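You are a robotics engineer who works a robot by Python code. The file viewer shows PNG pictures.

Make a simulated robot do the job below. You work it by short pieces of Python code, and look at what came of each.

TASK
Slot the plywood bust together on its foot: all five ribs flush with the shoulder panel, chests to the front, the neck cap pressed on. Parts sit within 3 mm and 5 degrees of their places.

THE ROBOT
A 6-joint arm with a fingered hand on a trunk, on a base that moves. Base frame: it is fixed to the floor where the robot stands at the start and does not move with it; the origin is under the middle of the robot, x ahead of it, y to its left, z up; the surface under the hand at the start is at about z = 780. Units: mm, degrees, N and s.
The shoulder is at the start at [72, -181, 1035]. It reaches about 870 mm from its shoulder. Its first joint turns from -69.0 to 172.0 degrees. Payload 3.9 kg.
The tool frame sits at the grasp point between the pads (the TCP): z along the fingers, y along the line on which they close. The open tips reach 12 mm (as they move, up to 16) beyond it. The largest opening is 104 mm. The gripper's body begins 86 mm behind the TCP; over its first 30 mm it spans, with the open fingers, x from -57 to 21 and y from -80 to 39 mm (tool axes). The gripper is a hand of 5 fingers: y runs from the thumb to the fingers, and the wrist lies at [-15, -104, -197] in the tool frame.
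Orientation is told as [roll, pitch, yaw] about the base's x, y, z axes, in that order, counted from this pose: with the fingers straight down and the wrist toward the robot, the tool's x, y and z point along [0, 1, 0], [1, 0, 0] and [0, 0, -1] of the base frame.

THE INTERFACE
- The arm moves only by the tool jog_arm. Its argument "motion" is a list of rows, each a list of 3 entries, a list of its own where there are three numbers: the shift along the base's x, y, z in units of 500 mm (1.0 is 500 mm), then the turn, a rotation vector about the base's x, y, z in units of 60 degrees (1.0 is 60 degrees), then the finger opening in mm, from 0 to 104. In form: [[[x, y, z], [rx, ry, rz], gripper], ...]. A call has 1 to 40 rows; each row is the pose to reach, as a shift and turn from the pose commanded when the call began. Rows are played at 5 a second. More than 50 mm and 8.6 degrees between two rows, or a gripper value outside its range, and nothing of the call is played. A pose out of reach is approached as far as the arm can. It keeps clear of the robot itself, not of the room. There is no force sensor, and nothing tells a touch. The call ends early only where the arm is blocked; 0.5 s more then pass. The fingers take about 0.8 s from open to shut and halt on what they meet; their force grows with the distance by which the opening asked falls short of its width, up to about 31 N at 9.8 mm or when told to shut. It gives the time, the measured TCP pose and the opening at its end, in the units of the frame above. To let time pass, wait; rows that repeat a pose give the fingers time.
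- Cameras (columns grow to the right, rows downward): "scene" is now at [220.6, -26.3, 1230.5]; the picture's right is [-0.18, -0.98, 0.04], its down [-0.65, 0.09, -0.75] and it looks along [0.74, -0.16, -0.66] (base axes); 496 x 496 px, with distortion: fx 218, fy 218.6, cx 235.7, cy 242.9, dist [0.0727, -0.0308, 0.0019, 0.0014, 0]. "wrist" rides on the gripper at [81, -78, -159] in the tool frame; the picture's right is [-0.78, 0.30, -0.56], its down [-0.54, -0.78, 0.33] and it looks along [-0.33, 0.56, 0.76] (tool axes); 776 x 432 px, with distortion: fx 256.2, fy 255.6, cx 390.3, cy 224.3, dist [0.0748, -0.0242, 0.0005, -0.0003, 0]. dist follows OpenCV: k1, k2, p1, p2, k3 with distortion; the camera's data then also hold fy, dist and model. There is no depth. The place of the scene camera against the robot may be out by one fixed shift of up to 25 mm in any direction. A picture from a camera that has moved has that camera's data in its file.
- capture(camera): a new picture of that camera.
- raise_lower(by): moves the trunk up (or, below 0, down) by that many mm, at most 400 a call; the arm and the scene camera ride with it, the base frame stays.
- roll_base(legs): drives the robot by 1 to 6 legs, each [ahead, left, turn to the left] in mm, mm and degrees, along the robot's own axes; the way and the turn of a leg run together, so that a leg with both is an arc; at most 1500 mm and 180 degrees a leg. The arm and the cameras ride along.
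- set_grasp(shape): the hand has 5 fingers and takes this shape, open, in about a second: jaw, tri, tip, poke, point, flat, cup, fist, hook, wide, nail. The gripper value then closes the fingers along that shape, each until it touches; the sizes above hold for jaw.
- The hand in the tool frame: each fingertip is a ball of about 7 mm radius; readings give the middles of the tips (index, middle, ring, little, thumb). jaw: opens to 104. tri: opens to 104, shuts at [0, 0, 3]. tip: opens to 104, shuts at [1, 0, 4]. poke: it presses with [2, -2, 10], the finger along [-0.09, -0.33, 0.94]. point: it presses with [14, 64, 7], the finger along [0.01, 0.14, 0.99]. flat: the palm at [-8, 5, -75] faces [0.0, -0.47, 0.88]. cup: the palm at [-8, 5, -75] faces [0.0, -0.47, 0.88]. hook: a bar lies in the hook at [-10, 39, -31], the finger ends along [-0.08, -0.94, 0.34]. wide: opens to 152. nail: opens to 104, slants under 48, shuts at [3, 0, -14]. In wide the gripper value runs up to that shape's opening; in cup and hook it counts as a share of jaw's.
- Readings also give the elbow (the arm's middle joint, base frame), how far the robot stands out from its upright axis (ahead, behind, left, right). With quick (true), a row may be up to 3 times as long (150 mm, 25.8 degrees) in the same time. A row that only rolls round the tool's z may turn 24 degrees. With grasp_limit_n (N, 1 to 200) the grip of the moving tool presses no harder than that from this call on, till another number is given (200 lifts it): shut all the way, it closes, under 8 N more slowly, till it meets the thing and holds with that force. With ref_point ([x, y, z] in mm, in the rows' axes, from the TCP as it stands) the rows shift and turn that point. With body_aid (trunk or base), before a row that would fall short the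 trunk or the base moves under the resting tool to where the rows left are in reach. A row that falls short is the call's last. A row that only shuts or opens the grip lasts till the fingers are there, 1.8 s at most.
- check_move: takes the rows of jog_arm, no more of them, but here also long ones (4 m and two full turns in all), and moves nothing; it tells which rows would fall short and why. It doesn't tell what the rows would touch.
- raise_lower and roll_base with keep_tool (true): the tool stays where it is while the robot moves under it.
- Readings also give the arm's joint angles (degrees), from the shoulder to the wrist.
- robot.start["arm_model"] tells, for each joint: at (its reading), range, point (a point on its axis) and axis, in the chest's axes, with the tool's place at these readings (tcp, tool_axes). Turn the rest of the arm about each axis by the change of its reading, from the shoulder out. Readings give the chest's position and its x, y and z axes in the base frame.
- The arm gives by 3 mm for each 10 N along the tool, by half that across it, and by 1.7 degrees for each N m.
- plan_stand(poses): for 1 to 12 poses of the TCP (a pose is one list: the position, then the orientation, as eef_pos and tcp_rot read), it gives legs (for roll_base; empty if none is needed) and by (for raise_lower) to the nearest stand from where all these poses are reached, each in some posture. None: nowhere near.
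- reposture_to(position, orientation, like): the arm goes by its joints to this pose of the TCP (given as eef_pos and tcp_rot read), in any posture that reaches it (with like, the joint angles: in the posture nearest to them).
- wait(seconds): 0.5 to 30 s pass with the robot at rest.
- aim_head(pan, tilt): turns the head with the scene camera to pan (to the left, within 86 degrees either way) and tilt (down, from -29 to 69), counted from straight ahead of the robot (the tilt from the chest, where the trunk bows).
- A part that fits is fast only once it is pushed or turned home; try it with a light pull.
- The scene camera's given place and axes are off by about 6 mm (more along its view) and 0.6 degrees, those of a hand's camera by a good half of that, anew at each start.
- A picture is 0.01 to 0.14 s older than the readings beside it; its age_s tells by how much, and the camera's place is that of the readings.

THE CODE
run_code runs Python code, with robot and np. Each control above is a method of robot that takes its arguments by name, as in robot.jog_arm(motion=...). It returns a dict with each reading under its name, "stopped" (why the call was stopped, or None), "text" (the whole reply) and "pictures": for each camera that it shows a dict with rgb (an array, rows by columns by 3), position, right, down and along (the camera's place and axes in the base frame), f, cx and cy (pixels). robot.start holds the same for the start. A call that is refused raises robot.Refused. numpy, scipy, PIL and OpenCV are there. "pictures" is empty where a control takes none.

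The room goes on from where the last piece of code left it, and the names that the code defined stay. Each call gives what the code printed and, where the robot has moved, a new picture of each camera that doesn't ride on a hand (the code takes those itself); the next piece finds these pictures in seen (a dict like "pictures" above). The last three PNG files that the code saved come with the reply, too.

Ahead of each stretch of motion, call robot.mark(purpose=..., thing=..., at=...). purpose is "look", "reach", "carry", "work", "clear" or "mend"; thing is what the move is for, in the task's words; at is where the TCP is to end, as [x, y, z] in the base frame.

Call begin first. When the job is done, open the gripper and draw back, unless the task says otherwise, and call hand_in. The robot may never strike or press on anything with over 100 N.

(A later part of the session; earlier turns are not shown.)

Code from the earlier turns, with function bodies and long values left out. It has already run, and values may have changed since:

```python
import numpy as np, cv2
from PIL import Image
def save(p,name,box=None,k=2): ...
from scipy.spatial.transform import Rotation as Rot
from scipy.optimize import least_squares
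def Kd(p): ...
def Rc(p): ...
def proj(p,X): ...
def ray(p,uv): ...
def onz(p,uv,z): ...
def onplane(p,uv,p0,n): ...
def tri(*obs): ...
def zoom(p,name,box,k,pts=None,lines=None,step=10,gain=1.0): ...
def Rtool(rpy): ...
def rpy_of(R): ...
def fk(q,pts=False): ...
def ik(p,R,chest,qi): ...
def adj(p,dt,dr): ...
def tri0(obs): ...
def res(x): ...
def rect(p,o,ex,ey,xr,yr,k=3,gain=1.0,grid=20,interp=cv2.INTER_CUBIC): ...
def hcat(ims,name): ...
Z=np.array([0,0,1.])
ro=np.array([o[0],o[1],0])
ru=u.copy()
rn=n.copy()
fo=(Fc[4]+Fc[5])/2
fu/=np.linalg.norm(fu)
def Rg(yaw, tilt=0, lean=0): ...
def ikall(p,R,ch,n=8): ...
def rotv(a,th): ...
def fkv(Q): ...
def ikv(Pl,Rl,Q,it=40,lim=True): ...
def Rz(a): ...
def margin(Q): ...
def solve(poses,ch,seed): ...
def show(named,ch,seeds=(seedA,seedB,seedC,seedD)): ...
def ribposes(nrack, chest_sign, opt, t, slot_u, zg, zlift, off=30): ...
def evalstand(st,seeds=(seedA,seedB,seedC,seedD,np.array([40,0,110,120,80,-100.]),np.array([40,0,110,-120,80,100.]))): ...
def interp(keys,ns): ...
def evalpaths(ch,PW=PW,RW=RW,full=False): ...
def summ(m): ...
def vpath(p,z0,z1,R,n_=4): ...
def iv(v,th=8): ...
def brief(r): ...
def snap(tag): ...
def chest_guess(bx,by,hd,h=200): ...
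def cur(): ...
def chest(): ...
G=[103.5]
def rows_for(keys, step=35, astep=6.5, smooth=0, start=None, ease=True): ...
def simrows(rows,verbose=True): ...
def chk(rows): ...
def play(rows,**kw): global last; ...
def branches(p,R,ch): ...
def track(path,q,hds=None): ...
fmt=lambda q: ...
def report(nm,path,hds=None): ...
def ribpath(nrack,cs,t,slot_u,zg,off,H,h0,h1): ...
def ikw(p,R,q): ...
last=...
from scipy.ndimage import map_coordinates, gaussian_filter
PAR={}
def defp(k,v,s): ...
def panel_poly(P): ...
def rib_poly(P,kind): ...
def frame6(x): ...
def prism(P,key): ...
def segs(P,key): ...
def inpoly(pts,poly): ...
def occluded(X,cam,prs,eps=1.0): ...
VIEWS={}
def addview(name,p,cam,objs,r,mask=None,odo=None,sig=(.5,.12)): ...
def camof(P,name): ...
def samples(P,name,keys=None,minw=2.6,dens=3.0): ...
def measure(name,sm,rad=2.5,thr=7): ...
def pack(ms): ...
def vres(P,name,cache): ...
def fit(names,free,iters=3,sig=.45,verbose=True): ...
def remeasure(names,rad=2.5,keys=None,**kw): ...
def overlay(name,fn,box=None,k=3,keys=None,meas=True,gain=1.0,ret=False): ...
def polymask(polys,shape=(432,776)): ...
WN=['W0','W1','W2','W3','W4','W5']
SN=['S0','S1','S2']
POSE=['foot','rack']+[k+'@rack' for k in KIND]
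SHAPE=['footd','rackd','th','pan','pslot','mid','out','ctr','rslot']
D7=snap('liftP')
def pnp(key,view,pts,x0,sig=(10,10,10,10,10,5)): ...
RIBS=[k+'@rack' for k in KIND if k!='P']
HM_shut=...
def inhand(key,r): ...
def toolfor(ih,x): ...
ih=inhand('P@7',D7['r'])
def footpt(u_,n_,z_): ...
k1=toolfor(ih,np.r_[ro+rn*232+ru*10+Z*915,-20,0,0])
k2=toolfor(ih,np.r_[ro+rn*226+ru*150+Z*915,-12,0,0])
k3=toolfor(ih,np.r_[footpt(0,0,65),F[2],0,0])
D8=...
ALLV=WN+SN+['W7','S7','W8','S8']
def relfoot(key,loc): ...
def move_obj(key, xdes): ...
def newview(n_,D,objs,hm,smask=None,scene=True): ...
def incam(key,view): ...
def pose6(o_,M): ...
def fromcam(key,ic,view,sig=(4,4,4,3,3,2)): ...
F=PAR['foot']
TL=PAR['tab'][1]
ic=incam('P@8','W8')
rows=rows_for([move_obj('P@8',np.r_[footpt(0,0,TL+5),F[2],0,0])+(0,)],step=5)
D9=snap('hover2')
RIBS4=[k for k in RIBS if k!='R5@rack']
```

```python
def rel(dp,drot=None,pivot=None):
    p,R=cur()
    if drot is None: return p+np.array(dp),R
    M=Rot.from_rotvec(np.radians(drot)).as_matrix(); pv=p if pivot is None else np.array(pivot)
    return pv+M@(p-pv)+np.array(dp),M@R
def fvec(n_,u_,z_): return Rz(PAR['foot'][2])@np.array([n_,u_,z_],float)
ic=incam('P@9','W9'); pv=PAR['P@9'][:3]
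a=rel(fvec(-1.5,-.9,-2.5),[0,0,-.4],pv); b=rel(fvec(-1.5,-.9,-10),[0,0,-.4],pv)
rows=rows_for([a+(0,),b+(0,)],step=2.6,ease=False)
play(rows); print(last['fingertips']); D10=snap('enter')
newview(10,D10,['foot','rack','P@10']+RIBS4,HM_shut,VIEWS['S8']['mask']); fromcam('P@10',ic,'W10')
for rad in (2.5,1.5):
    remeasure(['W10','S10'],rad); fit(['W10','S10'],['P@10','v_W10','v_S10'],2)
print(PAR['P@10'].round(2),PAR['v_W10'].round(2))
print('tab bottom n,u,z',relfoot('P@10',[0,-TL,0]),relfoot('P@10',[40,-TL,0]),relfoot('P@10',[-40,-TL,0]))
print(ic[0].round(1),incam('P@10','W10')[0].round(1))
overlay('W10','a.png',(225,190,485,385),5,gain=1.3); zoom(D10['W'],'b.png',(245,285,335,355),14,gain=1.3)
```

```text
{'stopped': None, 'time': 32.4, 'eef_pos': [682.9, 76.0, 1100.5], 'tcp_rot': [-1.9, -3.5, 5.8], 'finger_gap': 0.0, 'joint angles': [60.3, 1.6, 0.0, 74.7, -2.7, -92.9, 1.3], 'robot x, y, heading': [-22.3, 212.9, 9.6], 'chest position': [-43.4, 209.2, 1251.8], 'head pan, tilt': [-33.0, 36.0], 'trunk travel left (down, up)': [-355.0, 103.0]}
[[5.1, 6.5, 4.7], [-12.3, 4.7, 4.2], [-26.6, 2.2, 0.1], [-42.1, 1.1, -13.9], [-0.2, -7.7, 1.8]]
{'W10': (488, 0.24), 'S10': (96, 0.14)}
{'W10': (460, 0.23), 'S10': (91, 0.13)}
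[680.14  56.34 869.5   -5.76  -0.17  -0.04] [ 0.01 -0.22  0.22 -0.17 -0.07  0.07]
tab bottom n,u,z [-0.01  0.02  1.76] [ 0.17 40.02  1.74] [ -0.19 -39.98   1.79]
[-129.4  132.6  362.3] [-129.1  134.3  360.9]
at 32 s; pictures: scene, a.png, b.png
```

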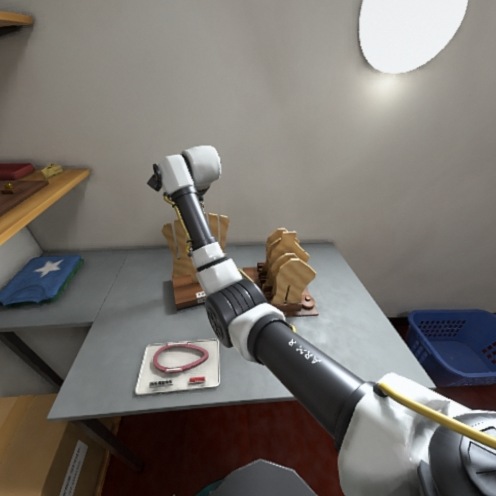

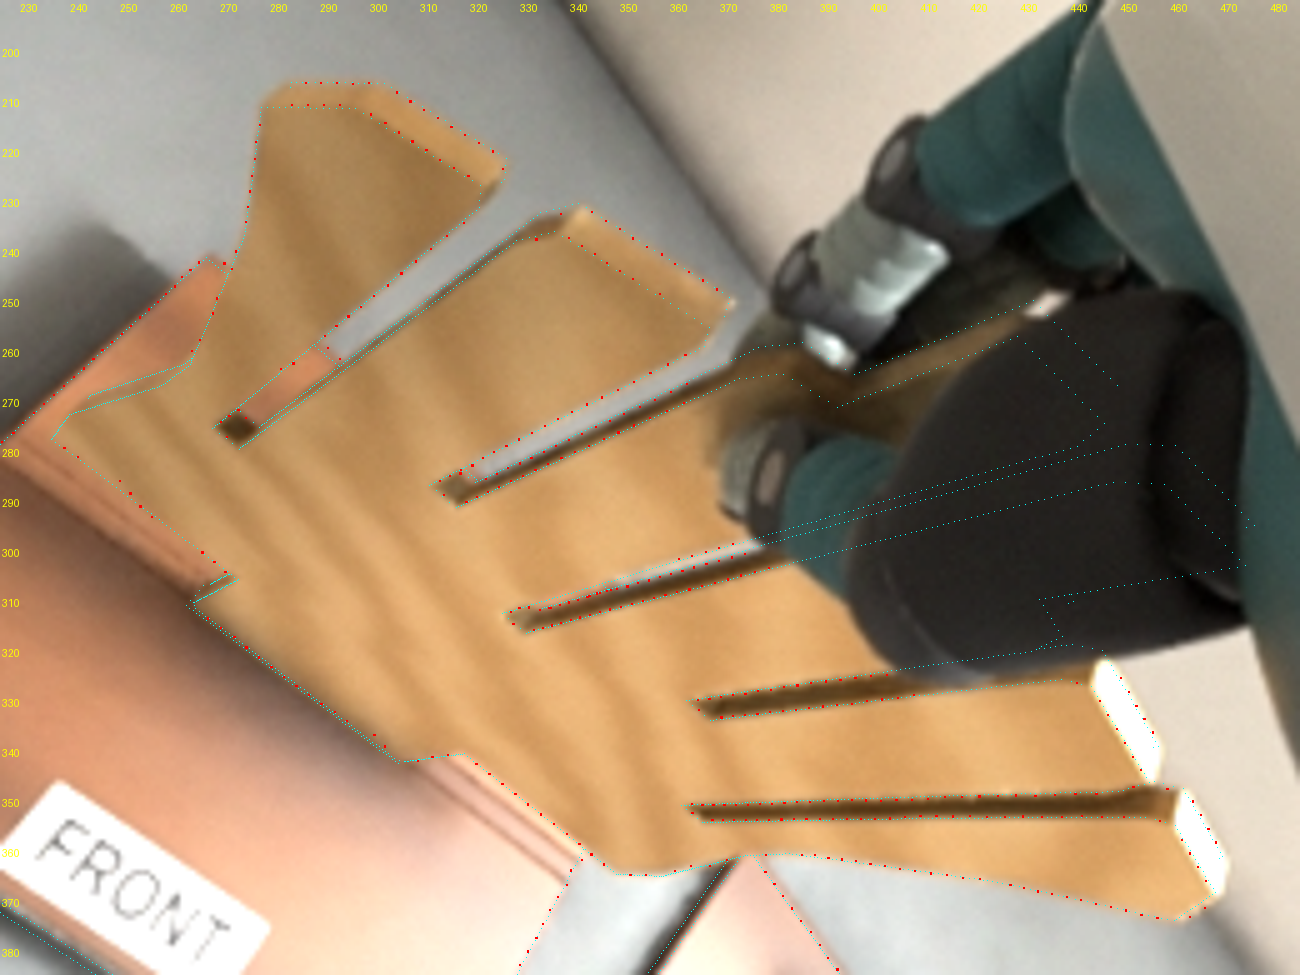

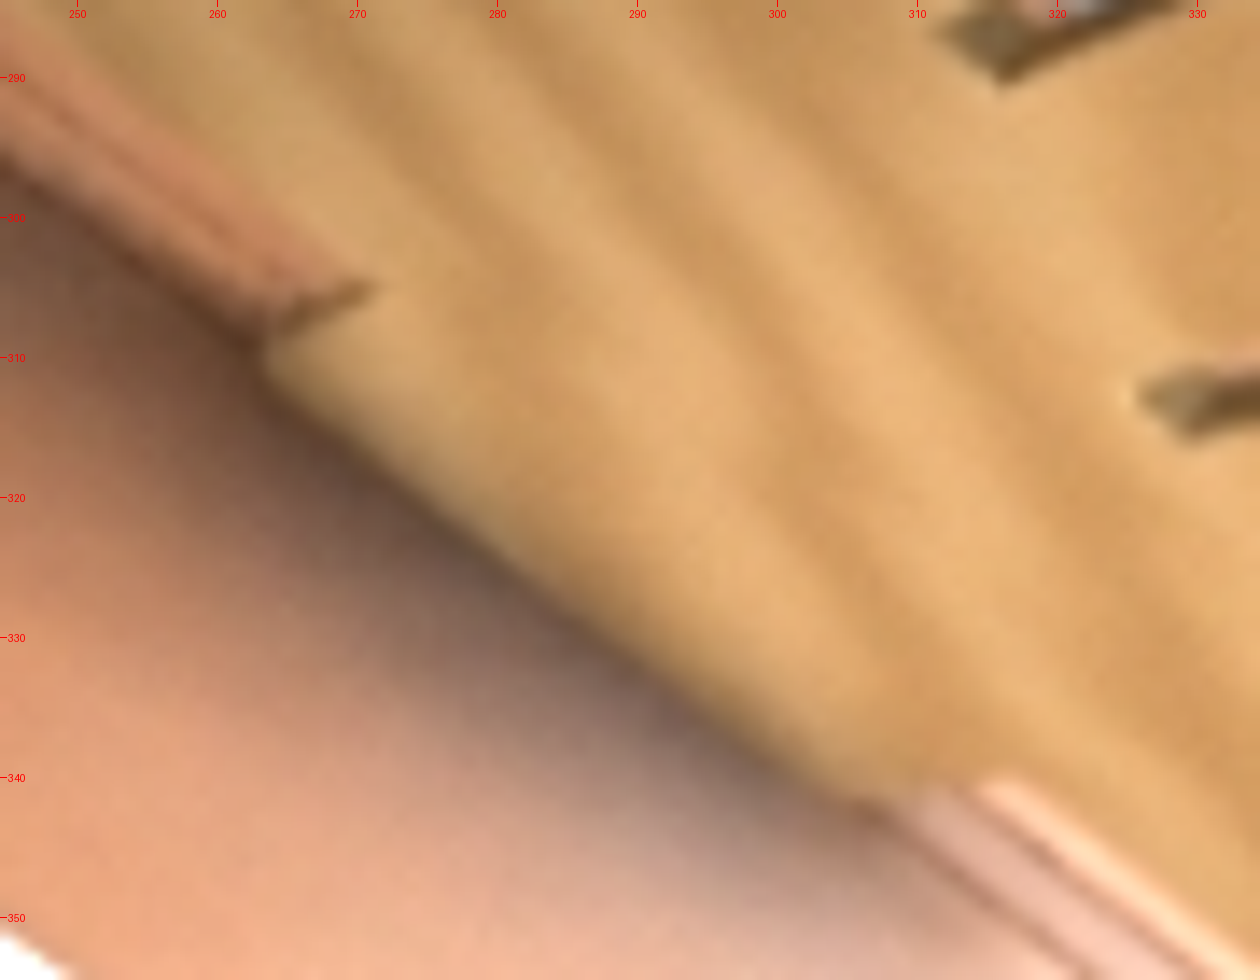

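```python
def rectfoot(view,z=0,xr=(-115,115),yr=(-20,20),k=6,gain=1.3):
    return rect(camof(PAR,view),footpt(0,0,z),-fvec(0,1,0),fvec(1,0,0),xr,yr,k,gain,grid=10)
def vcat(ims,name):
    H=sum(i.height for i in ims); W=max(i.width for i in ims); im=Image.new('RGB',(W,H)); y=0
    for i in ims: im.paste(i,(0,y)); y+=i.height
    im.save(name)
vcat([rectfoot(v) for v in ('W5','W8','W9','W10')],'a.png')
def prof(view,us,ns=np.arange(-10,10.01,.5),z=0):
    c=camof(PAR,view); g=np.asarray(c['rgb'],float)
    X=np.array([[footpt(u_,n_,z) for u_ in us] for n_ in ns]); uv=proj(c,X.reshape(-1,3))
    return np.stack([map_coordinates(g[...,k],[uv[:,1],uv[:,0]],order=3).reshape(len(ns),-1).mean(1) for k in range(3)],1)
ns=np.arange(-8,8.01,.5); print('n   ',' '.join('%4.1f'%v for v in ns))
for v in ('W5','W9','W10'):
    for nm,us in (('seamR',np.arange(-100,-65,2.)),('slotR',np.arange(-30,-5,2.)),('slotL',np.arange(5,30,2.)),('seamL',np.arange(55,100,2.))):
        print(v,nm,' '.join('%4d'%a for a in prof(v,us,ns)[:,1]))
```

```text
n    -8.0 -7.5 -7.0 -6.5 -6.0 -5.5 -5.0 -4.5 -4.0 -3.5 -3.0 -2.5 -2.0 -1.5 -1.0 -0.5  0.0  0.5  1.0  1.5  2.0  2.5  3.0  3.5  4.0  4.5  5.0  5.5  6.0  6.5  7.0  7.5  8.0
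W5 seamR   76   76   76   76   75   74   72   68   64   61   61   63   65   66   67   66   66   65   63   61   59   58   59   63   67   72   76   77   78   78   78   78   78
W5 slotR   76   76   76   77   77   77   75   70   61   48   34   24   20   20   24   27   28   27   26   25   29   37   49   63   76   86   92   94   94   93   92   92   92
W5 slotL   75   75   76   76   76   76   75   70   60   47   33   23   19   21   25   29   31   29   27   26   29   36   48   63   77   87   93   94   94   94   93   93   93
W5 seamL   28   28   28   28   28   28   30   29   27   27   29   32   35   40   41   41   42   42   42   42   41   43   41   39   39   41   43   44   49   49   49   49   49
W9 seamR  154  154  154  154  154  155  155  155  153  147  137  126  119  118  124  133  141  145  146  146  145  142  138  131  123  117  117  125  136  147  155  158  159
W9 slotR   85   84   82   81   80   79   78   77   75   71   65   58   51   48   50   56   64   70   76   80   84   88   92   95   98  101  104  106  109  111  112  114  115
W9 slotL   66   65   64   63   63   62   61   59   57   53   49   45   44   47   54   62   70   75   79   83   87   90   93   95   98  100  101  102  103  104  104  104  105
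W9 seamL   61   60   60   59   59   59   58   57   56   54   52   51   53   56   60   64   66   67   68   69   71   73   74   74   74   74   76   80   84   87   88   89   89
W10 seamR  171  170  170  170  169  169  170  170  170  167  161  151  140  131  130  136  146  154  159  161  161  160  158  154  146  137  131  131  138  150  162  170  173
W10 slotR   83   81   78   76   74   73   72   71   73   76   80   85   89   92   95   99  102  105  109  112  115  117  119  121  123  125  127  128  130  131  132  133  133
W10 slotL   65   64   62   61   59   58   57   57   60   65   73   80   86   91   94   97   99  102  104  107  109  110  112  113  114  115  116  116  117  117  118  118  118
W10 seamL   64   64   63   63   62   61   61   61   61   60   59   57   55   56   61   68   75   80   84   87   90   93   96   97   97   94   90   89   91   95   98  100  101
at 32 s; pictures: a.png
```

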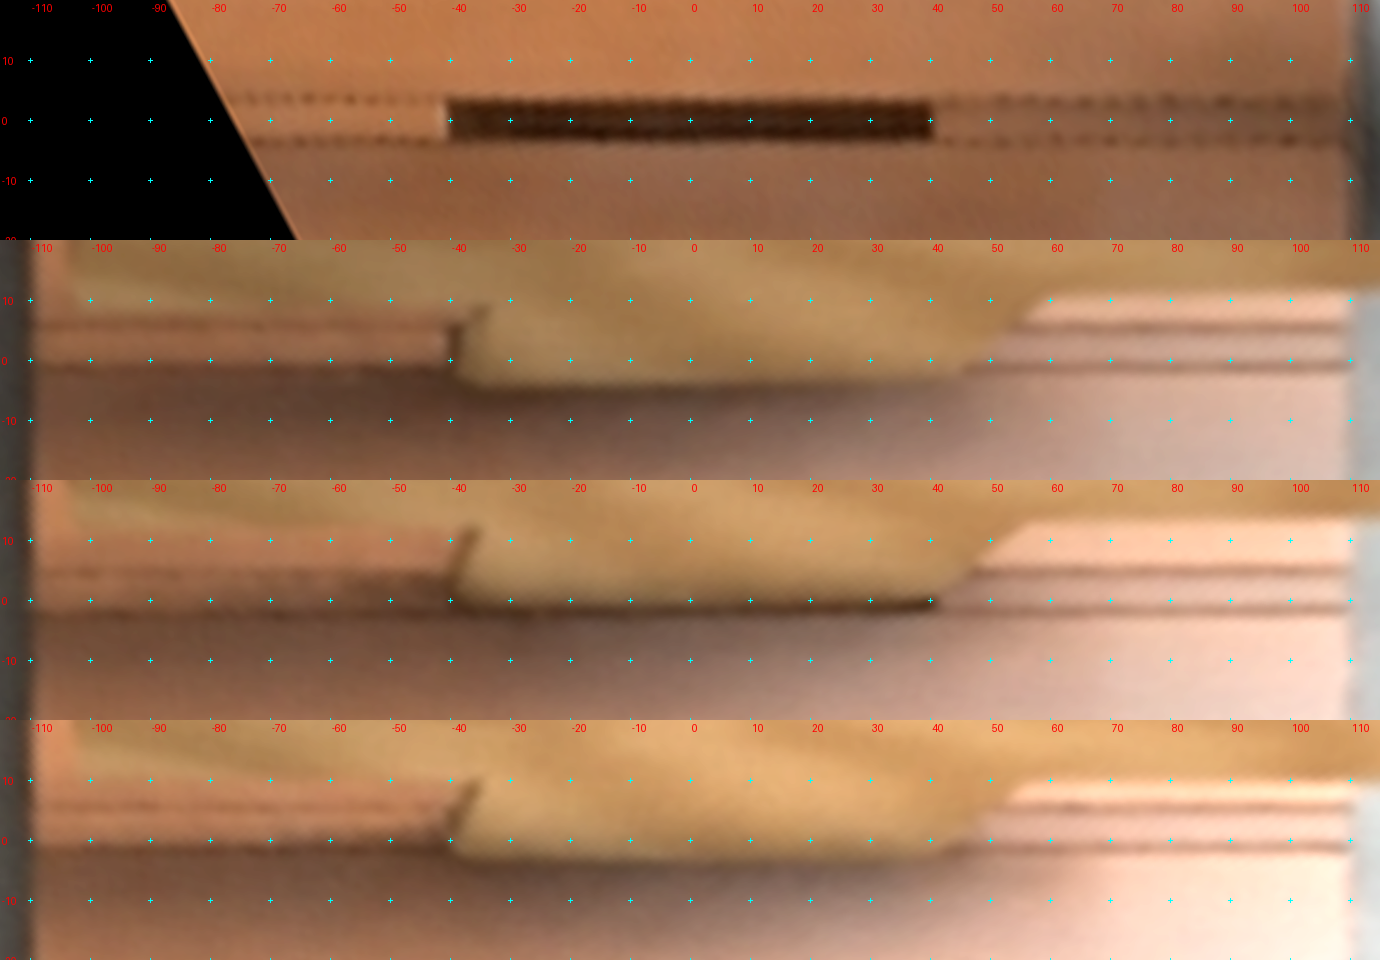

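```python
def relrows(steps,g=None):
    g=G[0] if g is None else g
    return [[list(map(float,np.array(s[0] if isinstance(s,tuple) else s)/500)),list(map(float,np.array(s[1] if isinstance(s,tuple) else (0,0,0))/60)),float(g)] for s in steps]
robot.mark(purpose='mend',thing='shoulder panel',at=list(map(float,fo+fu*20.5+Z*1070)))
ic=incam('P@9','W9')
play(relrows([fvec(0.3,0,4),fvec(1.7,0,6.5)])); D11=snap('hover3')
newview(11,D11,['foot','rack','P@11']+RIBS4,HM_shut,VIEWS['S8']['mask']); PAR['v_W11']=PAR['v_W10'].copy(); fromcam('P@11',ic,'W11')
for rad in (2,1.5):
    remeasure(['W11','S11'],rad); fit(['W11','S11'],['P@11','v_W11','v_S11'],2)
print('tab bottom n,u,z',relfoot('P@11',[0,-TL,0]),relfoot('P@11',[40,-TL,0]),relfoot('P@11',[-40,-TL,0]))
print('n   ',' '.join('%4.1f'%v for v in ns))
for v in ('W11',):
    for nm,us in (('seamR',np.arange(-100,-65,2.)),('slotR',np.arange(-30,-5,2.)),('slotL',np.arange(5,30,2.)),('seamL',np.arange(55,100,2.))):
        print(v,nm,' '.join('%4d'%a for a in prof(v,us,ns)[:,1]))
vcat([rectfoot(v) for v in ('W9','W10','W11')],'a.png'); overlay('W11','b.png',(150,220,400,432),5.5)
```

```text
{'stopped': None, 'time': 33.0, 'eef_pos': [683.2, 75.0, 1102.6], 'tcp_rot': [-1.8, -2.9, 5.7], 'finger_gap': 0.0, 'joint angles': [60.7, 1.6, 0.0, 74.2, -2.7, -93.3, 1.3], 'robot x, y, heading': [-22.3, 212.8, 9.5], 'chest position': [-42.5, 208.1, 1251.4], 'head pan, tilt': [-33.0, 36.0], 'trunk travel left (down, up)': [-355.0, 103.0]}
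{'W11': (475, 0.22), 'S11': (92, 0.15)}
{'W11': (454, 0.23), 'S11': (91, 0.12)}
tab bottom n,u,z [0.13 0.16 1.41] [ 0.05 40.16  1.52] [  0.22 -39.84   1.3 ]
n    -8.0 -7.5 -7.0 -6.5 -6.0 -5.5 -5.0 -4.5 -4.0 -3.5 -3.0 -2.5 -2.0 -1.5 -1.0 -0.5  0.0  0.5  1.0  1.5  2.0  2.5  3.0  3.5  4.0  4.5  5.0  5.5  6.0  6.5  7.0  7.5  8.0
W11 seamR  149  149  148  148  148  148  148  148  148  147  145  138  127  117  111  113  121  130  137  140  141  141  139  137  132  124  116  112  114  123  134  144  150
W11 slotR   75   73   71   70   69   67   65   64   64   66   68   71   74   76   79   83   86   88   91   94   96   99  101  103  104  106  108  110  111  112  113  114  115
W11 slotL   59   57   56   55   54   53   51   51   53   58   64   70   75   78   81   83   85   87   90   92   93   95   96   97   98   98   99   99  100  100  101  101  101
W11 seamL   56   56   55   54   54   53   53   53   53   53   52   50   48   48   51   57   63   68   72   74   77   79   81   83   83   81   78   76   76   78   81   84   86
at 33 s; pictures: scene, a.png, b.png
```

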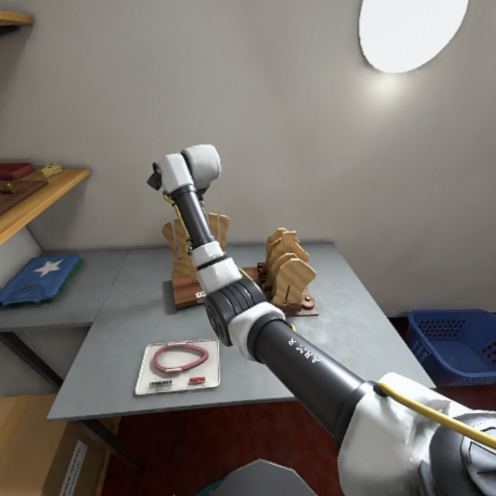

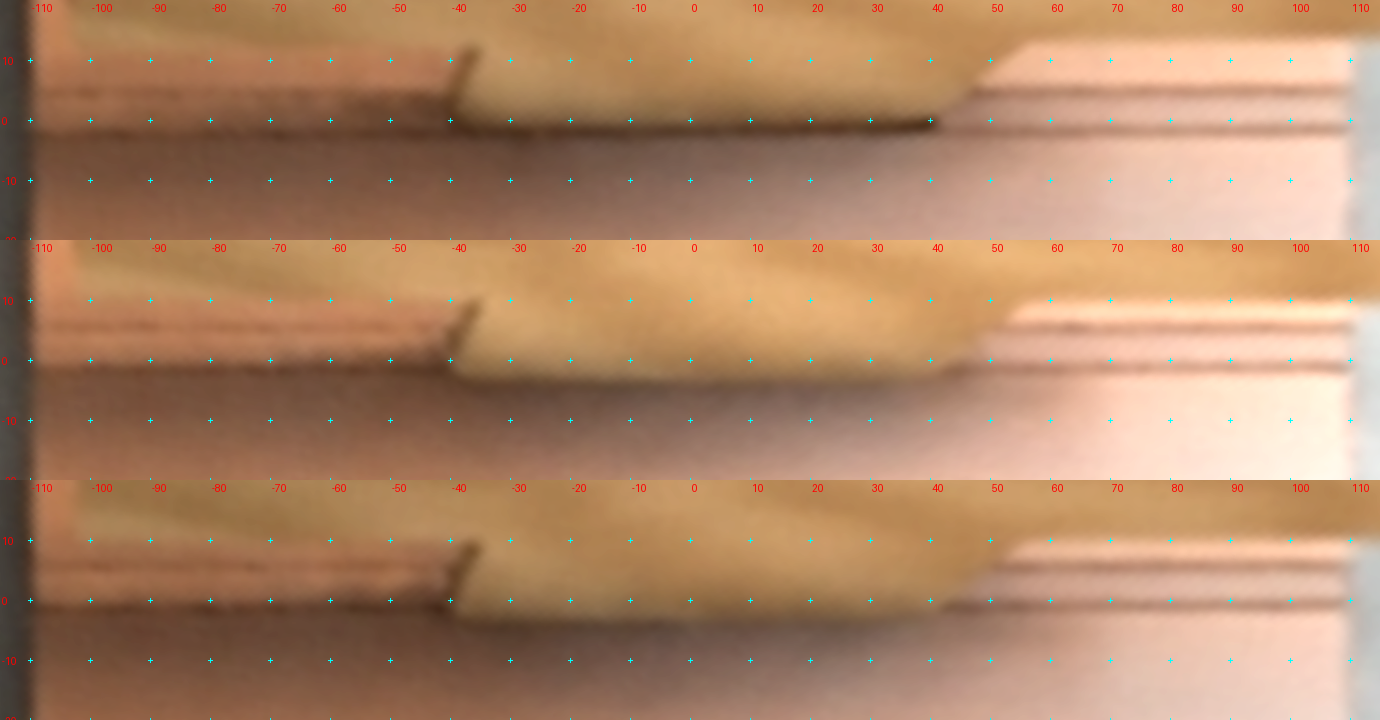

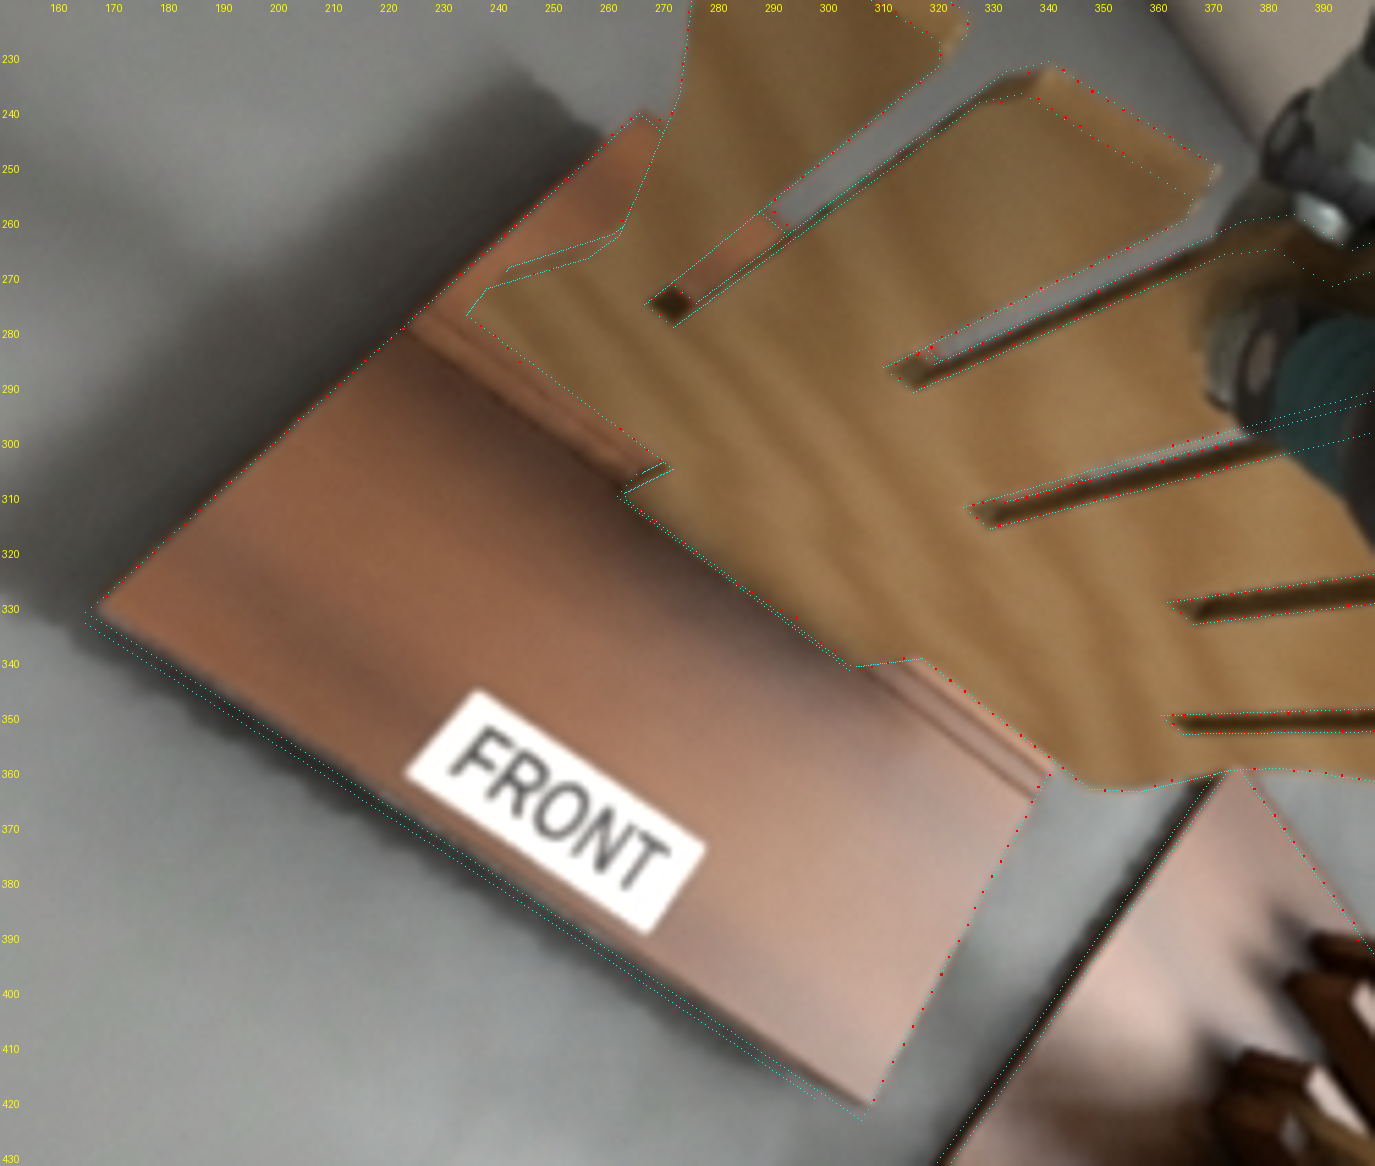

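```python
def pview(n_,tag,prev):
    D=snap(tag); newview(n_,D,['foot','rack','P@%d'%n_]+RIBS4,HM_shut,VIEWS['S8']['mask']); PAR['v_W%d'%n_]=PAR['v_W%d'%prev].copy(); fromcam('P@%d'%n_,incam('P@%d'%prev,'W%d'%prev),'W%d'%n_)
    vs=['W%d'%n_,'S%d'%n_]
    for rad in (2.5,1.5):
        remeasure(vs,rad); fit(vs,['P@%d'%n_]+['v_'+v for v in vs],2,verbose=rad<2)
    k='P@%d'%n_; print(PAR[k].round(2),'tab bottom n,u,z',relfoot(k,[0,-TL,0]),relfoot(k,[40,-TL,0]),relfoot(k,[-40,-TL,0]),'incam',incam(k,vs[0])[0].round(1))
    return D
play(relrows([fvec(.8,0,-.6),fvec(1.6,0,-1),fvec(2.4,0,-1.4),fvec(3.2,0,-1.8),fvec(4,0,-2.2)])); D12=pview(12,'slide',11)
print('n   ',' '.join('%4.1f'%v for v in ns))
for v in ('W12',):
    for nm,us in (('seamR',np.arange(-100,-65,2.)),('slotR',np.arange(-30,-5,2.)),('slotL',np.arange(5,30,2.)),('seamL',np.arange(55,100,2.))):
        print(v,nm,' '.join('%4d'%a for a in prof(v,us,ns)[:,1]))
vcat([rectfoot(v) for v in ('W11','W12')],'a.png')
```

```text
{'stopped': None, 'time': 34.2, 'eef_pos': [687.6, 77.2, 1101.9], 'tcp_rot': [-1.8, -3.0, 5.8], 'finger_gap': 0.0, 'joint angles': [61.3, 1.6, 0.0, 72.9, -2.7, -92.4, 1.3], 'robot x, y, heading': [-22.3, 212.8, 9.6], 'chest position': [-42.8, 208.2, 1251.5], 'head pan, tilt': [-33.0, 36.0], 'trunk travel left (down, up)': [-355.0, 103.0]}
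{'W12': (478, 0.24), 'S12': (91, 0.13)}
[682.9   56.21 869.69  -4.93   0.16   0.13] tab bottom n,u,z [2.46 0.3  1.95] [ 2.06 40.3   2.05] [  2.86 -39.69   1.86] incam [-129.3  133.7  361.3]
n    -8.0 -7.5 -7.0 -6.5 -6.0 -5.5 -5.0 -4.5 -4.0 -3.5 -3.0 -2.5 -2.0 -1.5 -1.0 -0.5  0.0  0.5  1.0  1.5  2.0  2.5  3.0  3.5  4.0  4.5  5.0  5.5  6.0  6.5  7.0  7.5  8.0
W12 seamR  150  150  150  151  151  151  151  150  145  137  125  116  112  117  126  134  140  142  142  141  139  136  130  122  114  112  118  129  140  149  153  155  155
W12 slotR   87   85   84   83   82   81   81   79   75   68   58   48   40   37   40   46   52   58   63   68   72   77   81   85   89   93   96   99  102  104  106  108  109
W12 slotL   67   67   66   65   65   65   64   62   58   52   45   39   36   39   46   54   61   66   70   74   77   81   84   88   91   93   94   96   97   98   99   99   99
W12 seamL   61   61   60   60   60   59   59   57   54   51   49   49   52   56   59   61   61   61   62   62   63   63   63   63   64   67   72   76   79   81   82   82   83
at 34 s; pictures: scene, a.png
```

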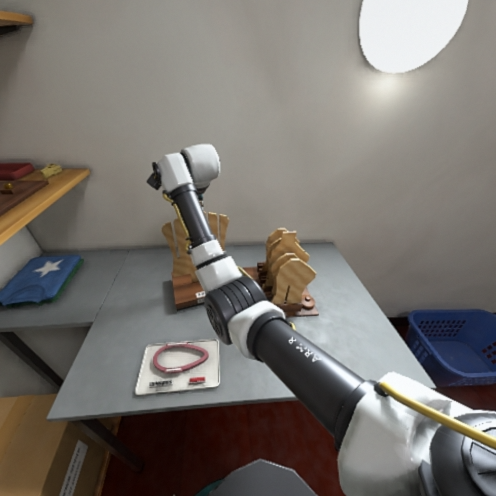

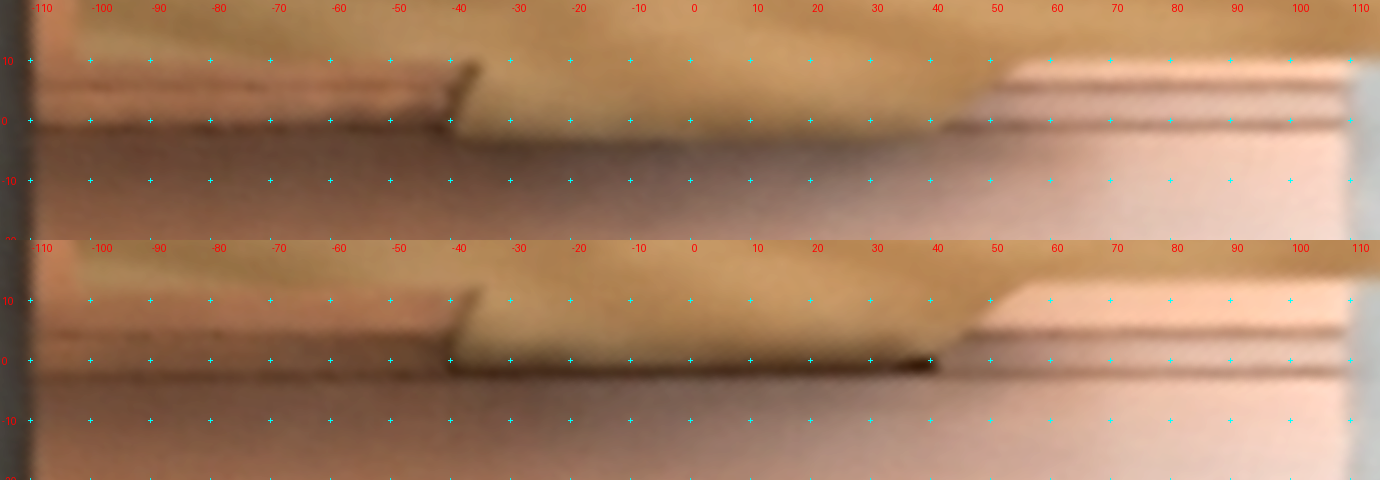

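```python
def pivrows(steps,pivot,g=None):
    # steps: (shift of the pivot, rotation vector in degrees), both in the base frame
    p,_=cur(); out=[]
    for dp,rv in steps:
        M=Rot.from_rotvec(np.radians(rv)).as_matrix(); out.append(((M-np.eye(3))@(p-pivot)+dp,np.array(rv,float)))
    return relrows(out,g)
o_,M=frame6(PAR['P@12']); pv=o_+M@np.array([0,-50.5,0])
rv=fvec(2.5,-2.5,-.35)
steps=[(fvec(.3,0,4),rv*.15),(fvec(.8,0,5),rv*.6),(fvec(1,0,4.7),rv),(fvec(1,0,2.4),rv)]+[(fvec(1-.85*i,0,2.4-.4*i),rv) for i in range(1,7)]
play(pivrows(steps,pv)); D13=pview(13,'corner',12)
print('n   ',' '.join('%4.1f'%v for v in ns))
for v in ('W13',):
    for nm,us in (('seamR',np.arange(-100,-65,2.)),('slotR',np.arange(-30,-5,2.)),('slotL',np.arange(5,30,2.)),('seamL',np.arange(55,100,2.))):
        print(v,nm,' '.join('%4d'%a for a in prof(v,us,ns)[:,1]))
vcat([rectfoot(v) for v in ('W12','W13')],'a.png'); overlay('W13','b.png',(200,190,490,400),5)
```

```text
{'stopped': None, 'time': 36.6, 'eef_pos': [670.9, 64.1, 1100.7], 'tcp_rot': [-0.1, -6.3, 5.2], 'finger_gap': 0.0, 'joint angles': [56.2, 3.5, 0.0, 82.5, 0.0, -93.9, 2.6], 'robot x, y, heading': [-22.3, 212.8, 9.6], 'chest position': [-42.4, 207.8, 1251.5], 'head pan, tilt': [-33.0, 36.0], 'trunk travel left (down, up)': [-355.0, 103.0]}
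{'W13': (287, 0.34), 'S13': (79, 0.26)}
[674.96  52.75 870.04  -4.22  -2.72   0.67] tab bottom n,u,z [-2.67 -3.39  2.36] [-3.57 36.6   2.83] [ -1.78 -43.38   1.89] incam [-128.9  136.6  357. ]
n    -8.0 -7.5 -7.0 -6.5 -6.0 -5.5 -5.0 -4.5 -4.0 -3.5 -3.0 -2.5 -2.0 -1.5 -1.0 -0.5  0.0  0.5  1.0  1.5  2.0  2.5  3.0  3.5  4.0  4.5  5.0  5.5  6.0  6.5  7.0  7.5  8.0
W13 seamR  122  121  121  121  121  121  121  121  120  119  117  116  114  112  110  109  108  107  106  106  107  107  107  108  109  110  111  112  113  114  116  117  118
W13 slotR  108  108  108  108  109  110  111  112  114  115  116  117  118  119  119  119  119  119  119  118  118  117  116  114  113  112  110  108  107  105  104  104  103
W13 slotL  101   99   97   95   94   93   93   93   93   94   95   96   98   99  100  102  104  104  105  105  106  106  106  106  105  105  104  103  102  100   98   97   95
W13 seamL  100   98   96   93   90   87   86   85   84   84   84   84   84   83   84   84   85   87   89   92   93   94   94   94   94   93   93   92   91   91   90   91   91
at 37 s; pictures: scene, a.png, b.png
```

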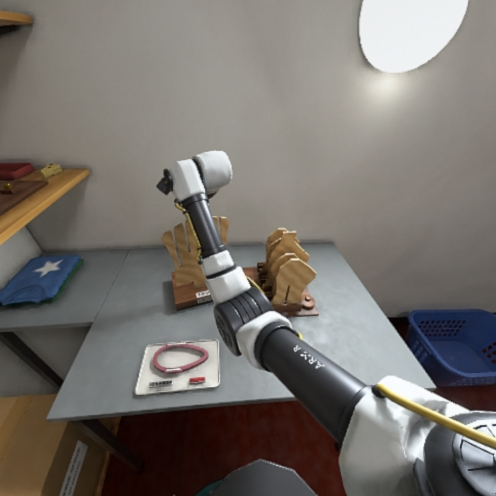

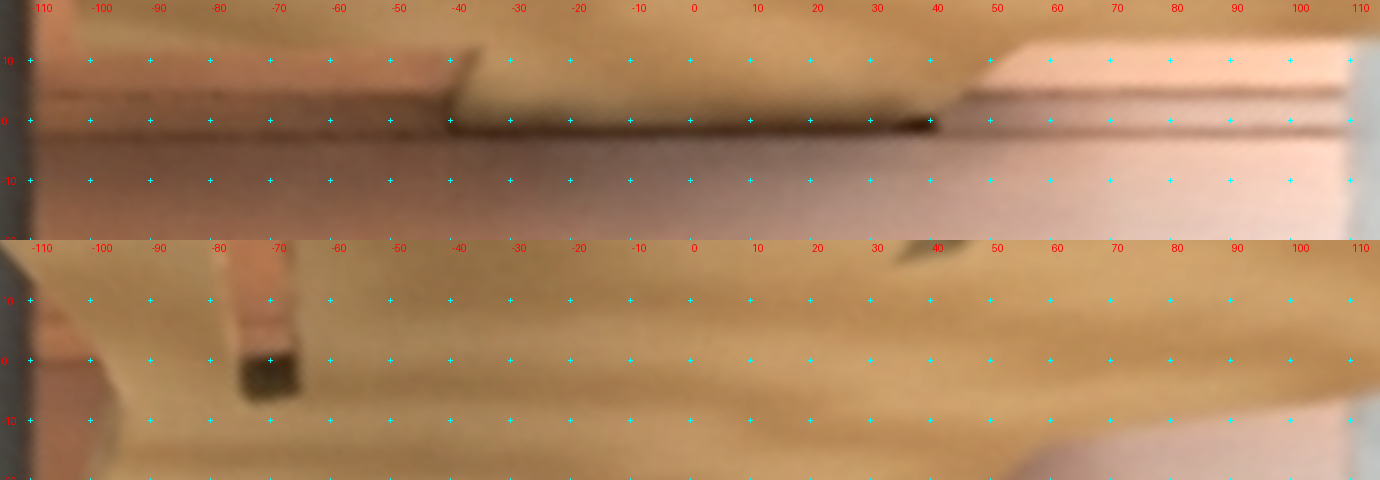

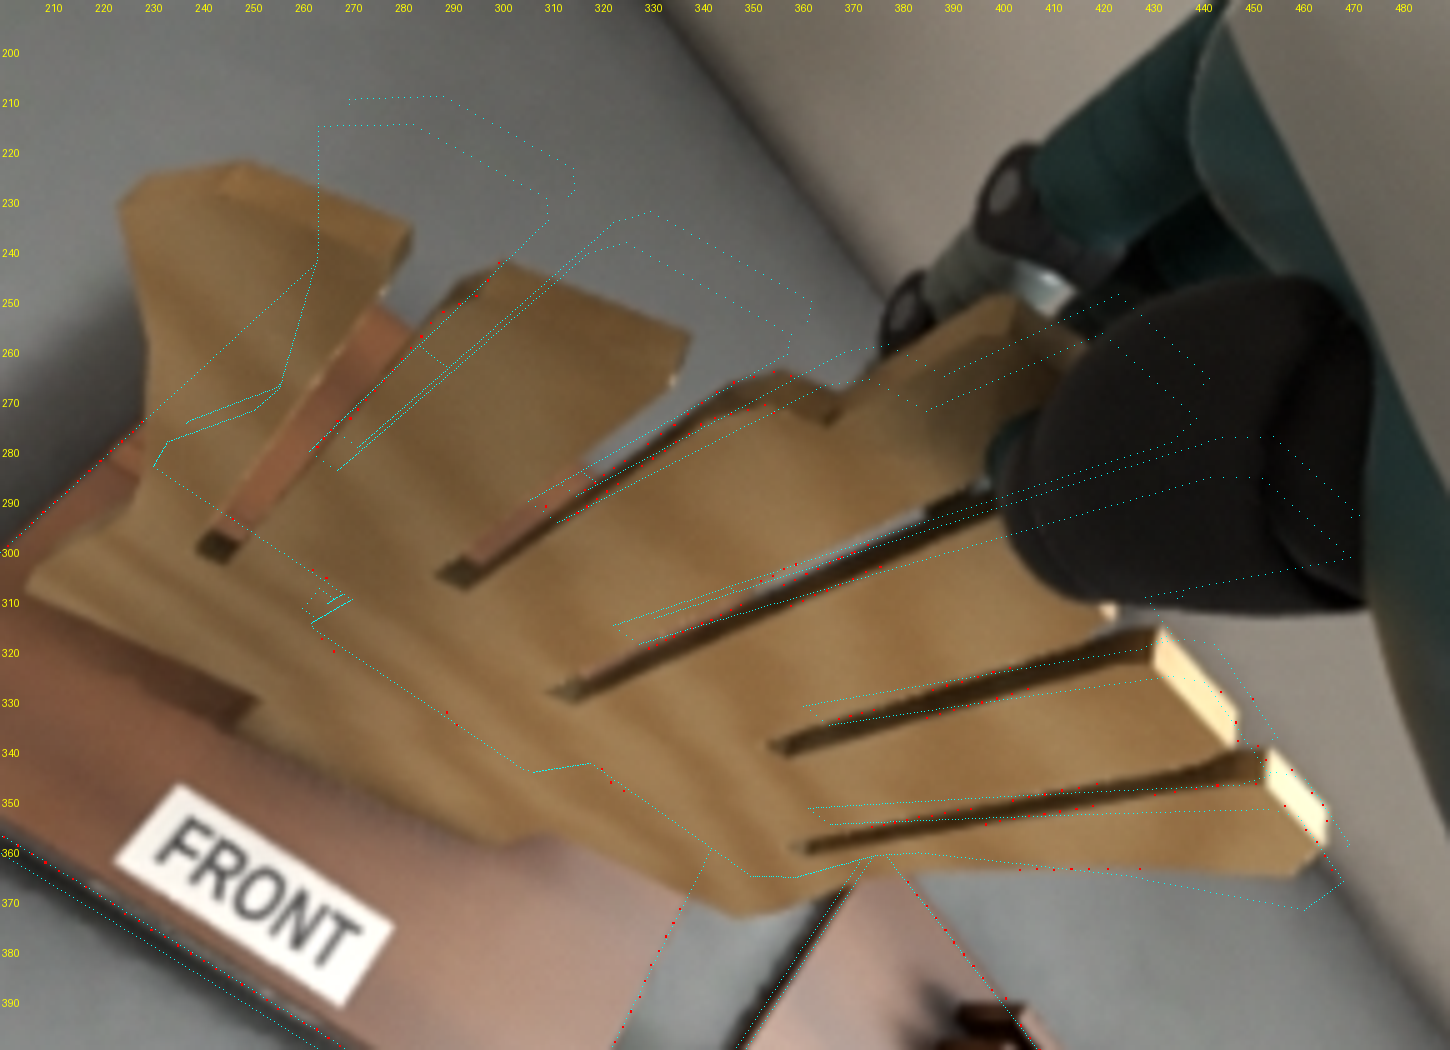

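```python
print(last['fingertips'],last['finger_gap'])
HM_b=polymask([[(372,262),(378,238),(398,214),(450,175),(480,172),(776,290),(776,432),(535,432),(474,315),(412,316),(395,295),(392,270),(402,250)]])
VIEWS['W13']['mask']=HM_b; PAR['v_W13']=PAR['v_W12'].copy()
pnp('P@13','W13',[((99.3,0,-3),(204.5,306.5)),((97,216.7,-3),(243.5,228)),((72,78,-3),(241.5,300.5)),((36,129,-3),(289.5,305.5)),((0,101,-3),(311.5,329)),((-36,129,-3),(354,340)),((-72,78,-3),(358,359.3)),((-97,216.7,-3),(462.5,360.5)),((40,0,-3),(251.5,329.5)),((-40,0,-3),(308.5,356))],PAR['P@12'],(30,30,30,20,20,20))
for rad in (2.5,2,1.5):
    remeasure(['W13','S13'],rad); fit(['W13','S13'],['P@13','v_W13','v_S13'],2)
k='P@13'; print(PAR[k].round(2),'tab bottom n,u,z',relfoot(k,[0,-TL,0]),relfoot(k,[40,-TL,0]),relfoot(k,[-40,-TL,0]))
ih=inhand(k,last); print(np.round(ih[0],1),np.round(ih[1],3))
print('tips in panel frame',((np.array(last['fingertips'])-ih[0])@ih[1]).round(1))
ih12=inhand('P@12',D12['r']); print('before',((np.array(D12['r']['fingertips'])-ih12[0])@ih12[1]).round(1))
overlay('W13','b.png',(190,190,490,400),4.8); overlay('S13','a.png',(140,150,260,320),7); save(D13['W'],'c.png',(340,200,520,380),6)
```

```text
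[[5.8, -2.6, 1.2], [-9.8, -8.5, -1.6], [-26.1, -2.5, -1.9], [-42.7, 0.6, -12.0], [-1.9, 16.3, -6.8]] 0.0
P@13 [650.69  58.95 870.63   2.54   0.73  -1.41] 1.4
{'W13': (593, 0.26), 'S13': (96, 0.21)}
{'W13': (588, 0.25), 'S13': (96, 0.18)}
{'W13': (574, 0.25), 'S13': (98, 0.22)}
[651.11  55.69 870.13   2.4    0.86  -1.68] tab bottom n,u,z [-29.53  -4.9    2.42] [-35.03  34.7    1.25] [-24.03 -44.51   3.6 ]
[ -6.2 -45.6 226.9] [[ 0.998  0.027 -0.049]
 [ 0.045  0.126  0.991]
 [ 0.033 -0.992  0.125]]
tips in panel frame [[  6.5 229.6  13.9]
 [ -9.4 231.2   8.5]
 [-25.4 231.8  15.2]
 [-42.2 241.8  17.8]
 [ -0.6 239.7  32. ]]
before [[ 28.  227.7   8. ]
 [ 12.  229.1   8.9]
 [ -3.9 233.1   9.3]
 [-19.  247.5  10.3]
 [ 19.7 229.9  -6.1]]
at 37 s; pictures: b.png, a.png, c.png
```

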